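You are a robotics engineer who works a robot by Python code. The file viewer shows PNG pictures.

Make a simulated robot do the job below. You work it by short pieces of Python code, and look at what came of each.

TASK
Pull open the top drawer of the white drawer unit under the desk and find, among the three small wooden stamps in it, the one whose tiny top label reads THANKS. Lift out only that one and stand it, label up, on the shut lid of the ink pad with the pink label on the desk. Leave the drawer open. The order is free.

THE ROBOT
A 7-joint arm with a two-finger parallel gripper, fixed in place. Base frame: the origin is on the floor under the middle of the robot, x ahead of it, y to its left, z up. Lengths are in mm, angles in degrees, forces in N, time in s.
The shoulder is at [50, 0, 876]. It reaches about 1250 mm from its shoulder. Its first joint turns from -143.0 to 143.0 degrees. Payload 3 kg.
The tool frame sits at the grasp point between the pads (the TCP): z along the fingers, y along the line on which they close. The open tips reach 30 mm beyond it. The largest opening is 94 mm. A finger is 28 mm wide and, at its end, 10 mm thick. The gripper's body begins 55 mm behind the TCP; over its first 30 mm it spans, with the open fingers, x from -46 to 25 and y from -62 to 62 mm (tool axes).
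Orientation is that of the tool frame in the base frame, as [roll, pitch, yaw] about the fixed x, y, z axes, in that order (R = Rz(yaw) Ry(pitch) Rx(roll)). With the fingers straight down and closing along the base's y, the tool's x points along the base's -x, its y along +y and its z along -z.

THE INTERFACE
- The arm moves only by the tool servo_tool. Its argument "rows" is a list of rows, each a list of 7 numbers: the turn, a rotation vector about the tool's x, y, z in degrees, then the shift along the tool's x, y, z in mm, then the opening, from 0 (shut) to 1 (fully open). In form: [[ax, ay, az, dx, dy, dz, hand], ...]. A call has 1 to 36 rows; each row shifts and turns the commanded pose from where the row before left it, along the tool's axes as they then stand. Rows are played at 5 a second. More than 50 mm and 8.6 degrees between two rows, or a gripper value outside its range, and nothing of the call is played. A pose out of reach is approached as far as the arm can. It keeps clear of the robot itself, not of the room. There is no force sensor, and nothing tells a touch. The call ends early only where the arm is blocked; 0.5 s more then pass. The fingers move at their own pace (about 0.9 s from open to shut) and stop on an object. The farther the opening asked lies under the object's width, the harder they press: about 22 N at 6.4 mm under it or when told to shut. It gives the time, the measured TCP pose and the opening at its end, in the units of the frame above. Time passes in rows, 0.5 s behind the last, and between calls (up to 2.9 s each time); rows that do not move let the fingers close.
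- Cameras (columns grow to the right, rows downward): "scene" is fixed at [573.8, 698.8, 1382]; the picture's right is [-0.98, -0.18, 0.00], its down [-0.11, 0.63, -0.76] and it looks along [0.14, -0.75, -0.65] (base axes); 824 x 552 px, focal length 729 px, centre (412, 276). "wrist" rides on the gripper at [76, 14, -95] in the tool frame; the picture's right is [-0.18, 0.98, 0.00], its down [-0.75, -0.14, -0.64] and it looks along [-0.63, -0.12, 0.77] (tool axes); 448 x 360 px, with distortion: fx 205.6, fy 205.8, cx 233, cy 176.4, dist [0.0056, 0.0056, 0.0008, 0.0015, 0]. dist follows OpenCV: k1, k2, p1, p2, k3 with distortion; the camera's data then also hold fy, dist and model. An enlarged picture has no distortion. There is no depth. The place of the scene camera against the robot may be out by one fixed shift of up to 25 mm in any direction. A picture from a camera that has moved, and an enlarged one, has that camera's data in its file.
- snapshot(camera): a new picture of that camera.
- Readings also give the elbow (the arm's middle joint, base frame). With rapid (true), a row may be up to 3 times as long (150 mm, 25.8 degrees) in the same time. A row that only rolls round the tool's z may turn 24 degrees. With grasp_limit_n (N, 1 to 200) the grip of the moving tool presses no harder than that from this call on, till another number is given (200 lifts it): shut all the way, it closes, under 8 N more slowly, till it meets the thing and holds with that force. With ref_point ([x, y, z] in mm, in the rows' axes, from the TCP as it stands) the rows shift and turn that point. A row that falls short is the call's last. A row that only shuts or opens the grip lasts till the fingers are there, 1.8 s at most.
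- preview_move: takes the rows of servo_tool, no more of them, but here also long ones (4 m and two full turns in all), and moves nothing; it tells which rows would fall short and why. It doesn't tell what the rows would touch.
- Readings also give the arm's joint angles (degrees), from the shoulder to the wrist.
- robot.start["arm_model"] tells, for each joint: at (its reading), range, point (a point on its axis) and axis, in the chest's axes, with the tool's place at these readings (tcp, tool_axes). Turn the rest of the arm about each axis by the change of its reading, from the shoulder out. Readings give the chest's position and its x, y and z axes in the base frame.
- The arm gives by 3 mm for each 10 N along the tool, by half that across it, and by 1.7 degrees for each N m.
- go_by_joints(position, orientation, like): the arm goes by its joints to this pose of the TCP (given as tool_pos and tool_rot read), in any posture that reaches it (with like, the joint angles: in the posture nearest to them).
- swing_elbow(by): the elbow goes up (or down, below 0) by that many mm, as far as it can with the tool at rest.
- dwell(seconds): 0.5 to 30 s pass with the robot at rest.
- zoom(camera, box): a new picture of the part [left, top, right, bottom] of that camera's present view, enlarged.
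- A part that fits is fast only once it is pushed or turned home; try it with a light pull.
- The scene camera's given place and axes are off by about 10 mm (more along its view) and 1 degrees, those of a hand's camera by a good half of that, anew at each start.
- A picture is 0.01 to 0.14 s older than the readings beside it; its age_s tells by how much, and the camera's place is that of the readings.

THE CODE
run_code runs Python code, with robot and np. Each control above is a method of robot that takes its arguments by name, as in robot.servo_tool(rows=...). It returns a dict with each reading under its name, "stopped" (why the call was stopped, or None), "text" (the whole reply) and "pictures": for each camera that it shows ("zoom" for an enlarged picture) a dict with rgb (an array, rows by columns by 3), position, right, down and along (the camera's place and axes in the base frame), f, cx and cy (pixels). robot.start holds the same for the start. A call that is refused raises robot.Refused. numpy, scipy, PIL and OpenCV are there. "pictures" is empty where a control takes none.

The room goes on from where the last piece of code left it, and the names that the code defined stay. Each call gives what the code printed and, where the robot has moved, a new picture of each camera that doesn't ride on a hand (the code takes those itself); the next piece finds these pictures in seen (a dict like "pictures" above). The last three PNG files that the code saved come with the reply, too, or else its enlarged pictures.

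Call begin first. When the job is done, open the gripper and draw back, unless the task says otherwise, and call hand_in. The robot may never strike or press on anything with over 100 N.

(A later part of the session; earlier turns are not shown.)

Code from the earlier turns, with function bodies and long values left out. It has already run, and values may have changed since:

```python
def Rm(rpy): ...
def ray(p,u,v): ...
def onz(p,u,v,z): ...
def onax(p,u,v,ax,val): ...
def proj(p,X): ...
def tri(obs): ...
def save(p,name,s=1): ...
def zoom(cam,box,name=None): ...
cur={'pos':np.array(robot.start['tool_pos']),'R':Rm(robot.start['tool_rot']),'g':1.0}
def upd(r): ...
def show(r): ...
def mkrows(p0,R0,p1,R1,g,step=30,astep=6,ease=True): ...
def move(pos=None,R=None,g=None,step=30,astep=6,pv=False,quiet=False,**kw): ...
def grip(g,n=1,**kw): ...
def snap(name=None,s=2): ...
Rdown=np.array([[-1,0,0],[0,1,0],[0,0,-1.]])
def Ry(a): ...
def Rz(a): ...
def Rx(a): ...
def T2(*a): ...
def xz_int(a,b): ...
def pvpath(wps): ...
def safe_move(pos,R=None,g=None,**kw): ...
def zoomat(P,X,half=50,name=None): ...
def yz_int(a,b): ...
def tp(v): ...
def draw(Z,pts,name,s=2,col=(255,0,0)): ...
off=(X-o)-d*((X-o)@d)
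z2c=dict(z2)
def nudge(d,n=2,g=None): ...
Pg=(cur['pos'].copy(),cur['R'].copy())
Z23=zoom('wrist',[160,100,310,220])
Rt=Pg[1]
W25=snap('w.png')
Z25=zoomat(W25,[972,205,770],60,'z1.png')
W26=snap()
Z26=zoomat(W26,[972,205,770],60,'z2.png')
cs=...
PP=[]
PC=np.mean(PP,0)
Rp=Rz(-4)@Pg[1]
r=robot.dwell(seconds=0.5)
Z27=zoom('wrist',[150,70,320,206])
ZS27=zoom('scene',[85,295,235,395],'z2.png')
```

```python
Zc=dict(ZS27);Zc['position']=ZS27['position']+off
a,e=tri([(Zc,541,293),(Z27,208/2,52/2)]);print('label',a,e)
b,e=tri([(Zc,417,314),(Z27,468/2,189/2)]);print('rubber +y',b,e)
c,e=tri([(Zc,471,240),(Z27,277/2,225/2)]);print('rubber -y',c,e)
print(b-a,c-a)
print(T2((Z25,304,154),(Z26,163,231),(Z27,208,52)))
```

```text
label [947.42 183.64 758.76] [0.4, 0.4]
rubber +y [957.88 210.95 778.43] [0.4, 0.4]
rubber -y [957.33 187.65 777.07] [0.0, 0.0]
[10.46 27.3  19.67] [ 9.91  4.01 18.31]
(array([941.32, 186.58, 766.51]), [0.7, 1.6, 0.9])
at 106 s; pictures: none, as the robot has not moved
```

```python
def refto(P,obs):
    Q=dict(P);A=np.zeros((3,3));b=np.zeros(3)
    for X,u,v in obs:
        o,d=ray(P,u,v);M=np.eye(3)-np.outer(d,d);A+=M;b+=M@(X-o)
    s=np.linalg.solve(A+1e-3*np.eye(3),b);Q['position']=P['position']+s
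    print('shift',s,[proj(Q,X)-[u,v] for X,u,v in obs]);return Q
Zc2=refto(Zc,[(PP[0],541,293),(PP[1],469,397),(PP[2],178,329)])
Zw=refto(Z27,[(PP[0],208/2,52/2),(PP[1],476/2,-4/2)])
for s,w_ in (((417,314),(468,189)),((471,240),(277,225))):
    print(tri([(Zc2,*s),(Zw,w_[0]/2,w_[1]/2)]))
nudge([-1,-1.5,-8],4)
r=robot.dwell(seconds=0.5);upd(r);show(r)
Z28=zoom('wrist',[150,70,320,206]);save(Z28,'z1.png',2)
ZS28=zoom('scene',[85,295,235,395],'z2.png')
```

```text
shift [-1.45 -3.45 -0.43] [array([-0.41, -2.59]), array([ 1.09, -2.05]), array([-0.18,  4.32])]
shift [ 0.92 -0.06  0.8 ] [array([0.21, 0.78]), array([-0.1 , -0.73])]
(array([953.41, 211.68, 783.29]), [0.0, 0.0])
(array([951.87, 189.89, 783.12]), [0.1, 0.1])
t 106.8 pos [967.3, 200.2, 809.5] rot [179.7, 29.6, 175.5] w 25.7 q [1.2, 26.1, -11.6, 6.7, -10.9, 15.9, 32.4] elb [611.9, 130.9, 1121.2] stopped None
t 107.3 pos [967.3, 200.2, 809.7] rot [179.7, 29.6, 175.6] w 25.7 q [1.2, 26.0, -11.6, 6.8, -10.9, 15.9, 32.4] elb [611.9, 130.9, 1121.2] stopped None
at 107 s; pictures: scene, z1.png, z2.png
```

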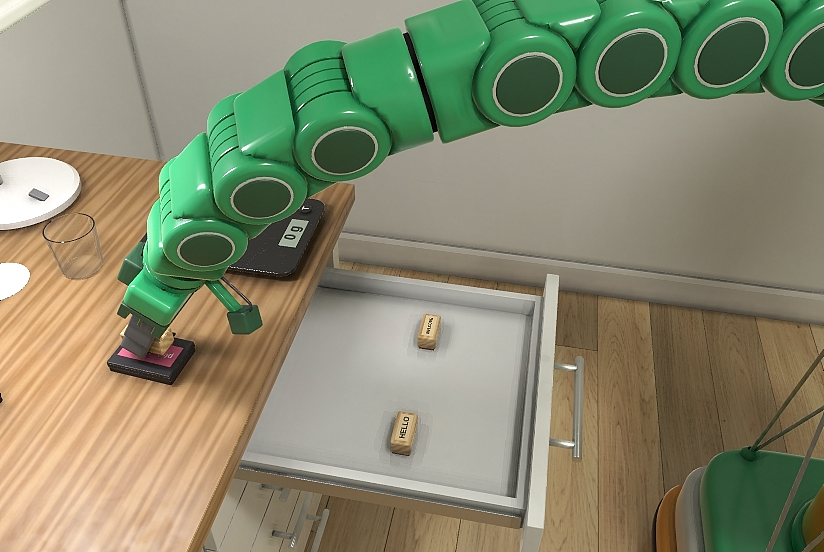

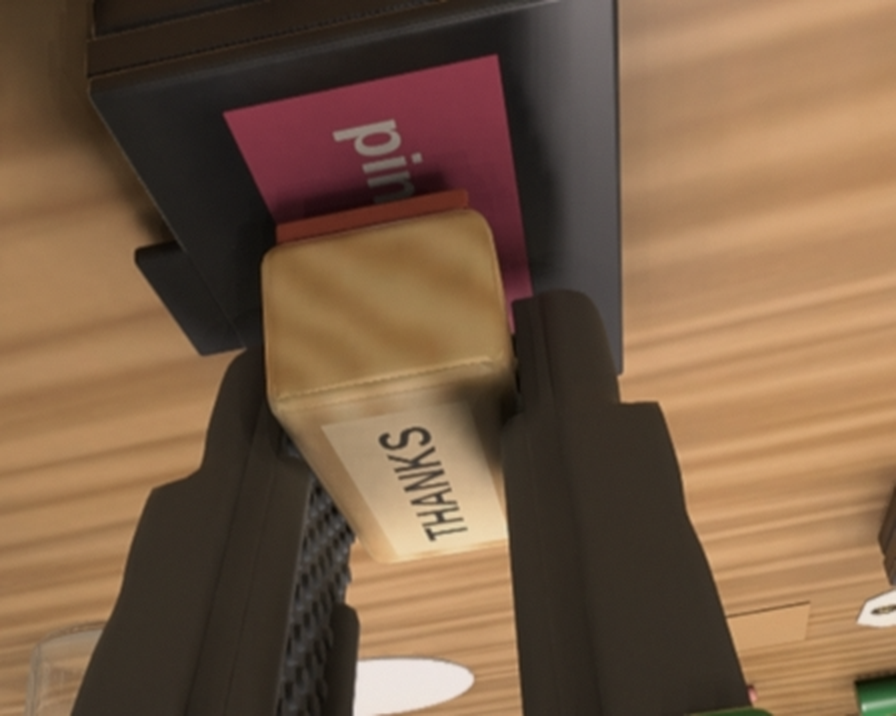

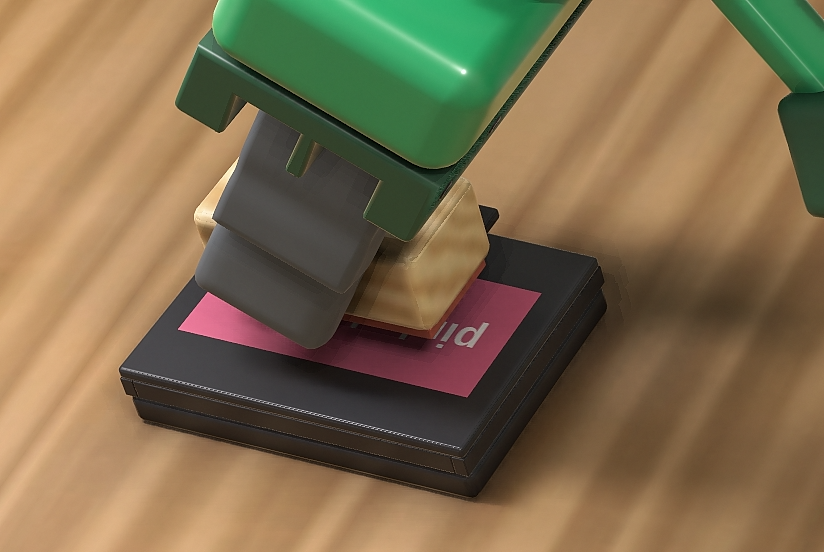

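```python
Zc2=refto(Zc,[(PP[0],541,293),(PP[1],469,397)])
Zw=refto(Z28,[(PP[0],223/2,113/2),(PP[1],497/2,55/2)])
for s,w_ in (((433,339),(468,189)),((486,264),(277,225))):
    X,e=tri([(Zc2,*s),(Zw,w_[0]/2,w_[1]/2)]);print(X,e,'gap',X[2]-PP[0][2])
nudge([1.5,0,-4],3)
r=robot.dwell(seconds=0.5);upd(r);show(r)
Z29=zoom('wrist',[150,70,320,206]);save(Z29,'z1.png',2)
ZS29=zoom('scene',[85,295,235,395],'z2.png')
```

```text
shift [-1.7  -3.36  0.37] [array([-0.59, -0.36]), array([0.95, 0.15])]
shift [ 1.81 -0.42  0.75] [array([0.01, 0.19]), array([-0.11, -0.14])]
[952.3  210.46 775.55] [0.1, 0.1] gap 8.84885558000758
[950.69 188.75 775.58] [0.1, 0.1] gap 8.877624097328294
t 108.2 pos [967.5, 198.2, 805.5] rot [179.7, 29.6, 175.5] w 25.7 q [1.2, 26.2, -11.5, 6.6, -11.2, 15.9, 32.4] elb [612.2, 126.6, 1118.0] stopped None
t 108.7 pos [967.5, 198.3, 805.7] rot [179.7, 29.6, 175.6] w 25.7 q [1.2, 26.2, -11.5, 6.6, -11.2, 15.9, 32.4] elb [612.2, 126.6, 1118.0] stopped None
at 109 s; pictures: scene, z1.png, z2.png
```

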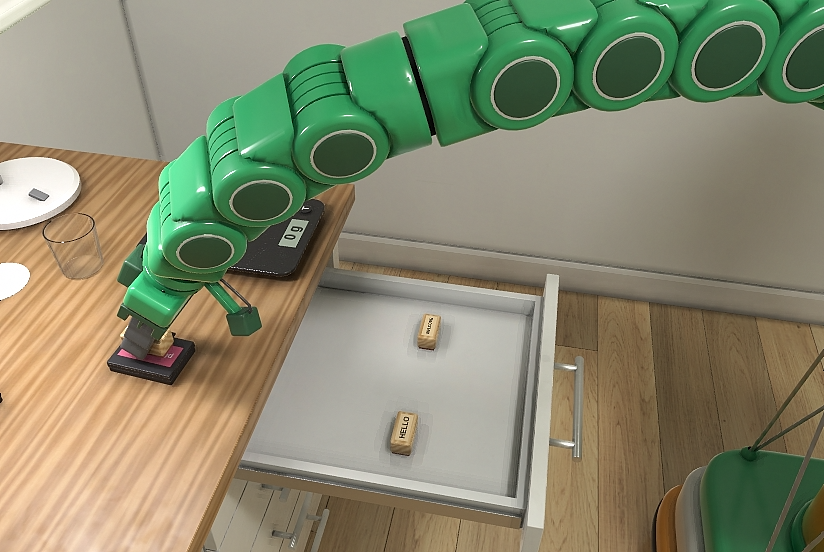

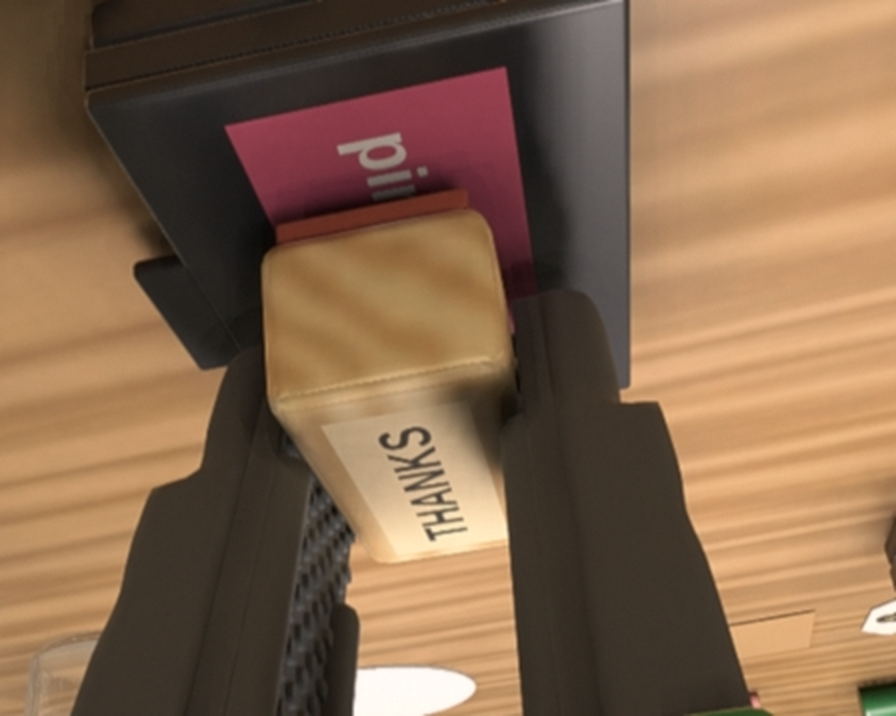

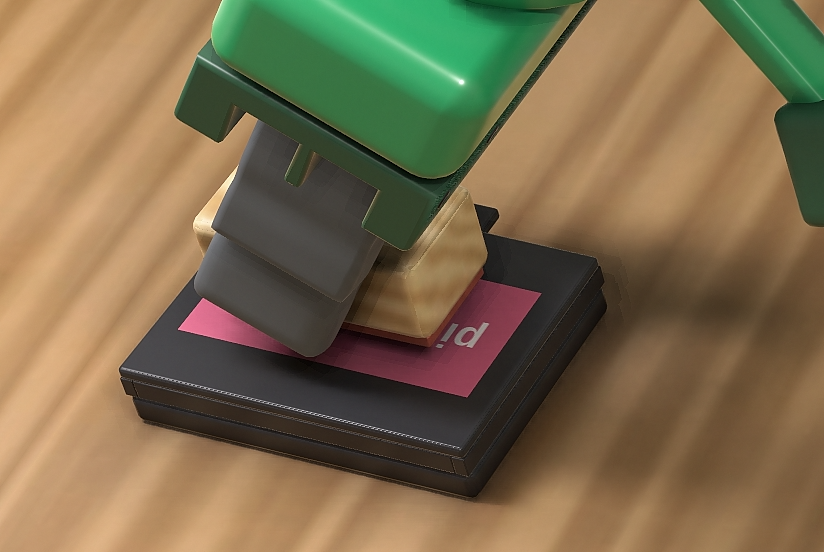

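```python
Zw=refto(Z29,[(PP[0],225/2,126/2),(PP[1],505/2,67/2)])
gs=[]
for s,w_ in (((431,347),(468,189)),((484,273),(277,225))):
    X,e=tri([(Zc2,*s),(Zw,w_[0]/2,w_[1]/2)]);print(X,e,'gap',X[2]-PP[0][2]);gs.append(X[2]-PP[0][2])
nudge([0.5,0.5,-min(np.mean(gs),5)],4)
r=robot.dwell(seconds=0.5);upd(r);show(r)
Z30=zoom('wrist',[150,70,320,206]);save(Z30,'z1.png',2)
ZS30=zoom('scene',[85,295,235,395],'z2.png')
```

```text
shift [1.16 0.31 1.07] [array([-0.05,  0.  ]), array([-0.04,  0.03])]
[953.86 209.74 772.17] [0.1, 0.1] gap 5.464504048015442
[952.31 188.   772.07] [0.0, 0.0] gap 5.3623439325176605
t 109.9 pos [969.1, 200.6, 802.2] rot [179.7, 29.8, 175.7] w 25.7 q [1.1, 26.4, -11.5, 6.6, -11.6, 15.7, 32.8] elb [613.4, 132.8, 1114.1] stopped None
t 110.4 pos [969.0, 200.6, 802.2] rot [179.7, 29.8, 175.7] w 25.7 q [1.1, 26.3, -11.5, 6.7, -11.7, 15.7, 32.9] elb [610.7, 127.8, 1115.0] stopped None
at 110 s; pictures: scene, z1.png, z2.png
```

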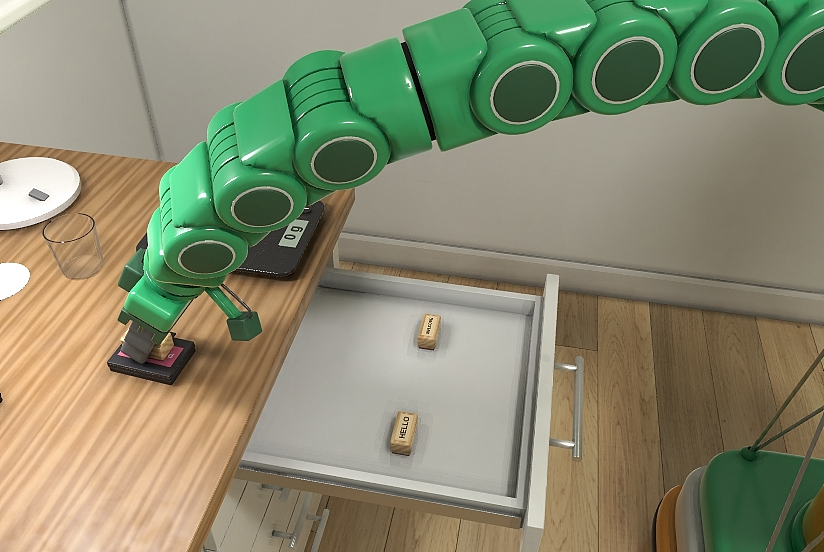

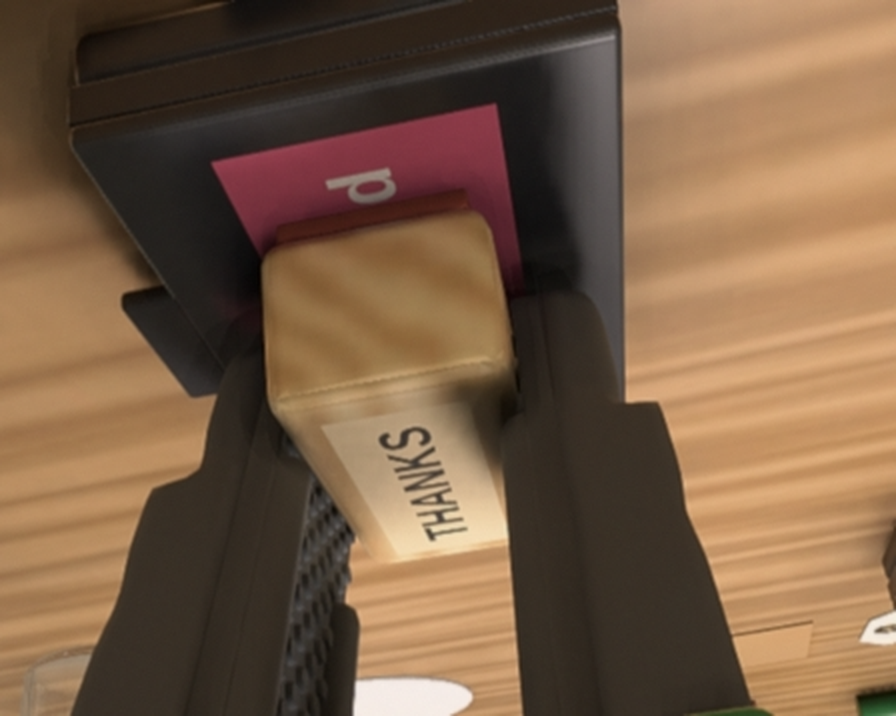

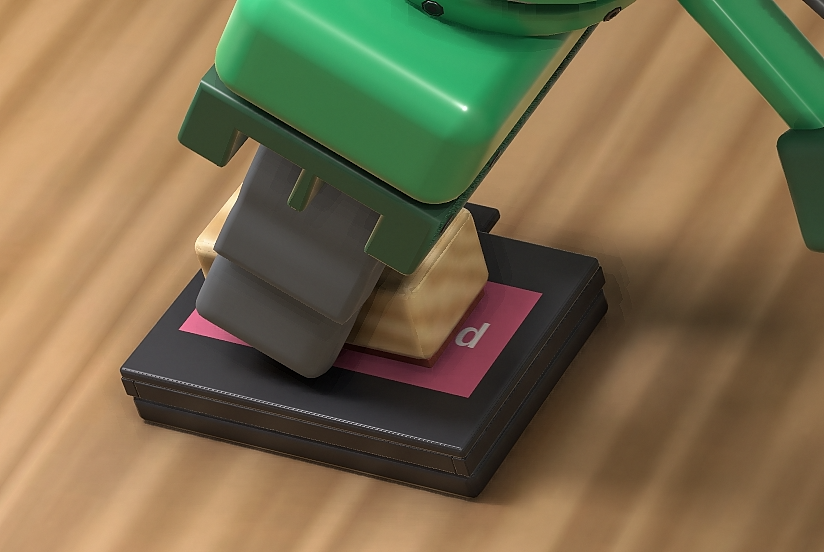

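```python
r=robot.servo_tool(rows=[[0,0,0,0,0,0,0.33],[0,0,0,0,0,0,0.5],[0,0,0,0,0,0,0.5]]);upd(r);show(r);cur['g']=0.5
Z31=zoom('wrist',[150,70,320,206]);save(Z31,'z1.png',2)
safe_move(cur['pos']+[-20,1.5,45],cur['R'],step=8)
ZS31=zoom('scene',[85,295,235,395],'z2.png')
```

```text
t 111.6 pos [968.3, 199.6, 801.1] rot [179.7, 29.8, 175.7] w 46.9 q [1.1, 26.4, -11.5, 6.6, -11.7, 15.7, 32.9] elb [612.4, 130.0, 1116.0] stopped None
t 113.7 pos [947.5, 200.0, 846.8] rot [179.7, 29.9, 175.7] w 46.9 q [0.9, 23.6, -11.9, 9.0, -8.0, 15.0, 32.3] elb [593.9, 136.3, 1165.0] stopped None
at 114 s; pictures: scene, z1.png, z2.png
```

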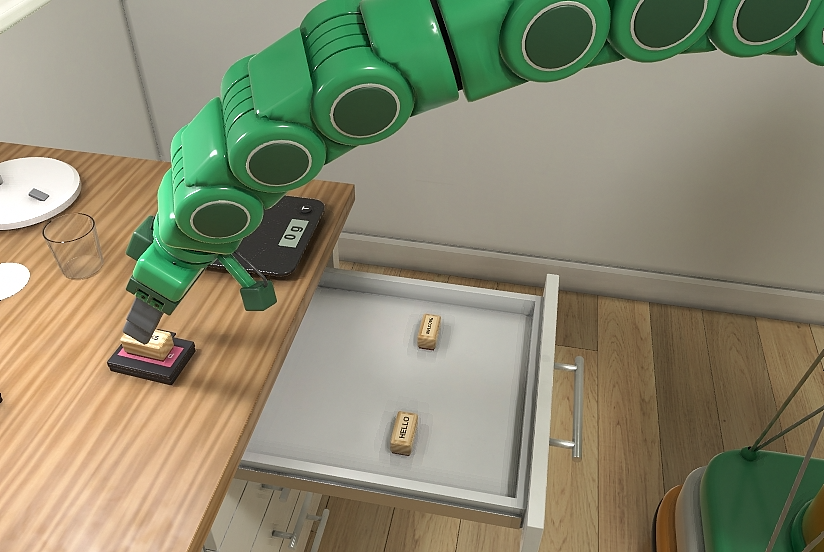

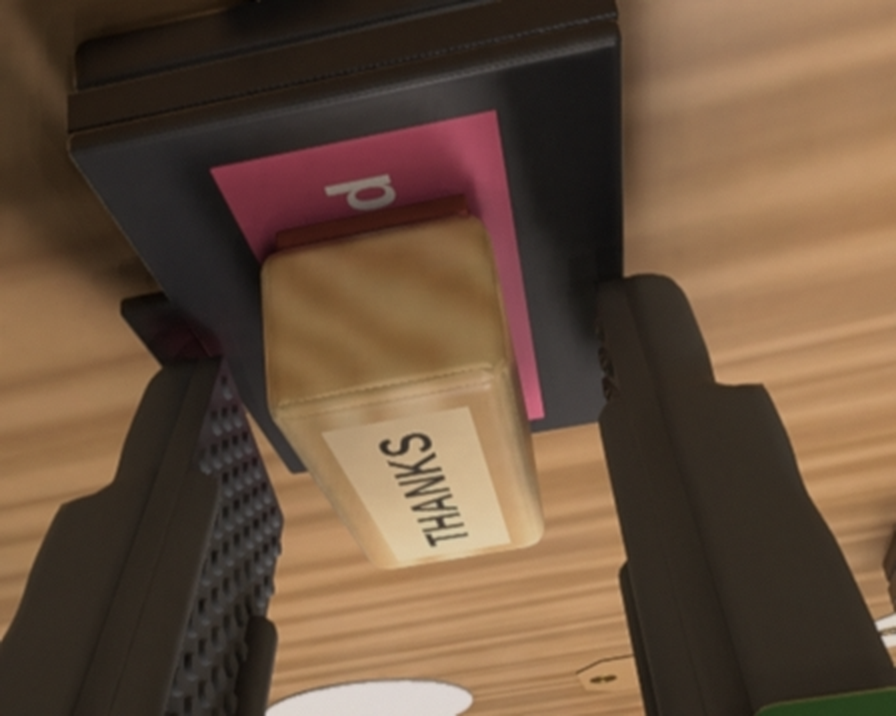

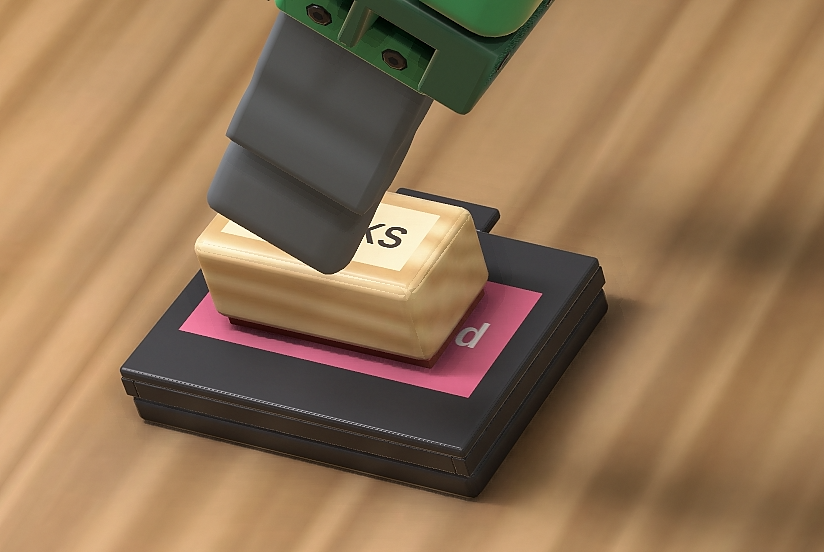

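```python
safe_move([800,150,875],cur['R'],step=20)
safe_move([660,-80,960],Ry(-10)@Rdown,g=1.0,step=30)
r=robot.dwell(seconds=2);upd(r);show(r)
zoom('scene',[85,295,235,395],'z1.png')
zoom('scene',[230,250,620,552],'z2.png');
```

```text
t 116.0 pos [800.9, 151.5, 874.1] rot [179.7, 29.9, 175.7] w 46.9 q [-6.1, 15.0, -9.4, 22.3, 1.0, 5.8, 26.2] elb [497.5, 141.4, 1278.5] stopped None
t 118.8 pos [660.6, -80.5, 958.3] rot [179.9, 10.2, 179.8] w 93.9 q [3.5, 9.2, 5.9, 25.0, -12.7, 14.2, -1.1] elb [420.5, -79.8, 1383.9] stopped None
t 120.8 pos [660.7, -80.2, 958.4] rot [180.0, 10.1, 179.8] w 93.9 q [3.5, 9.2, 5.8, 25.0, -12.6, 14.2, -1.1] elb [422.5, -76.0, 1381.6] stopped None
at 121 s; pictures: scene, z1.png, z2.png
```

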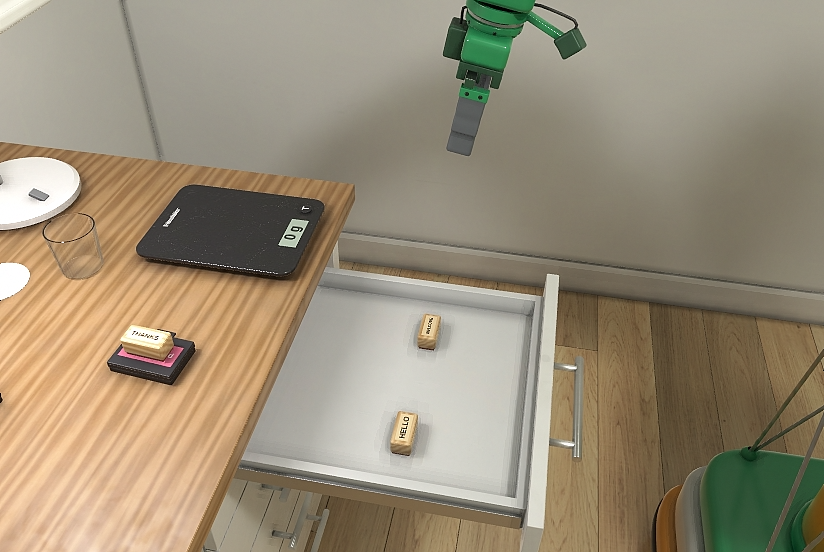

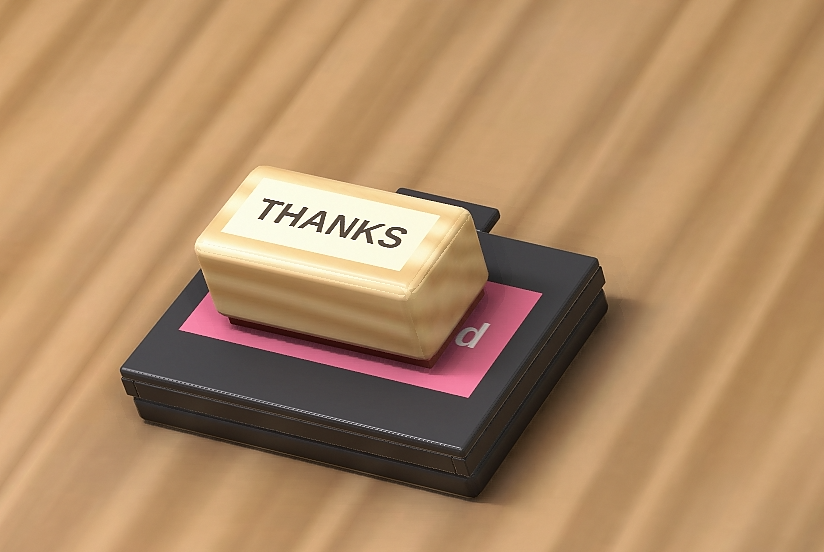

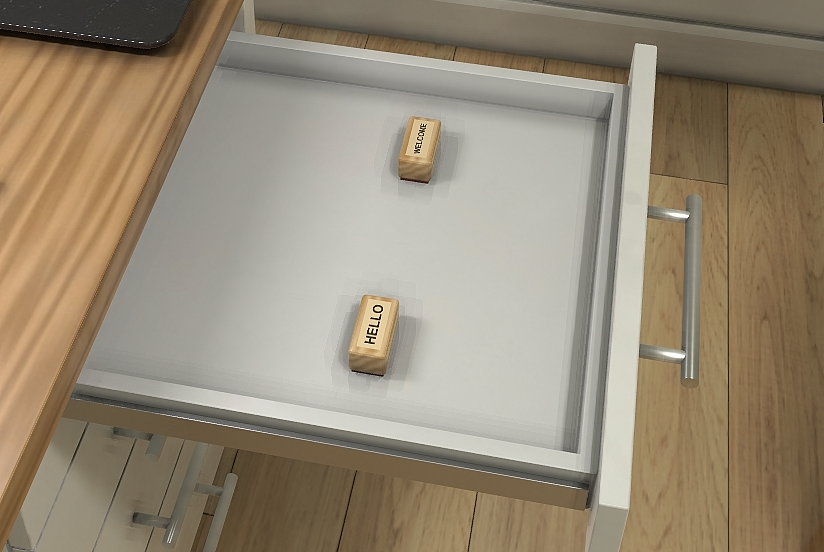

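Request:
hand_in()

```text
Handed in.
```

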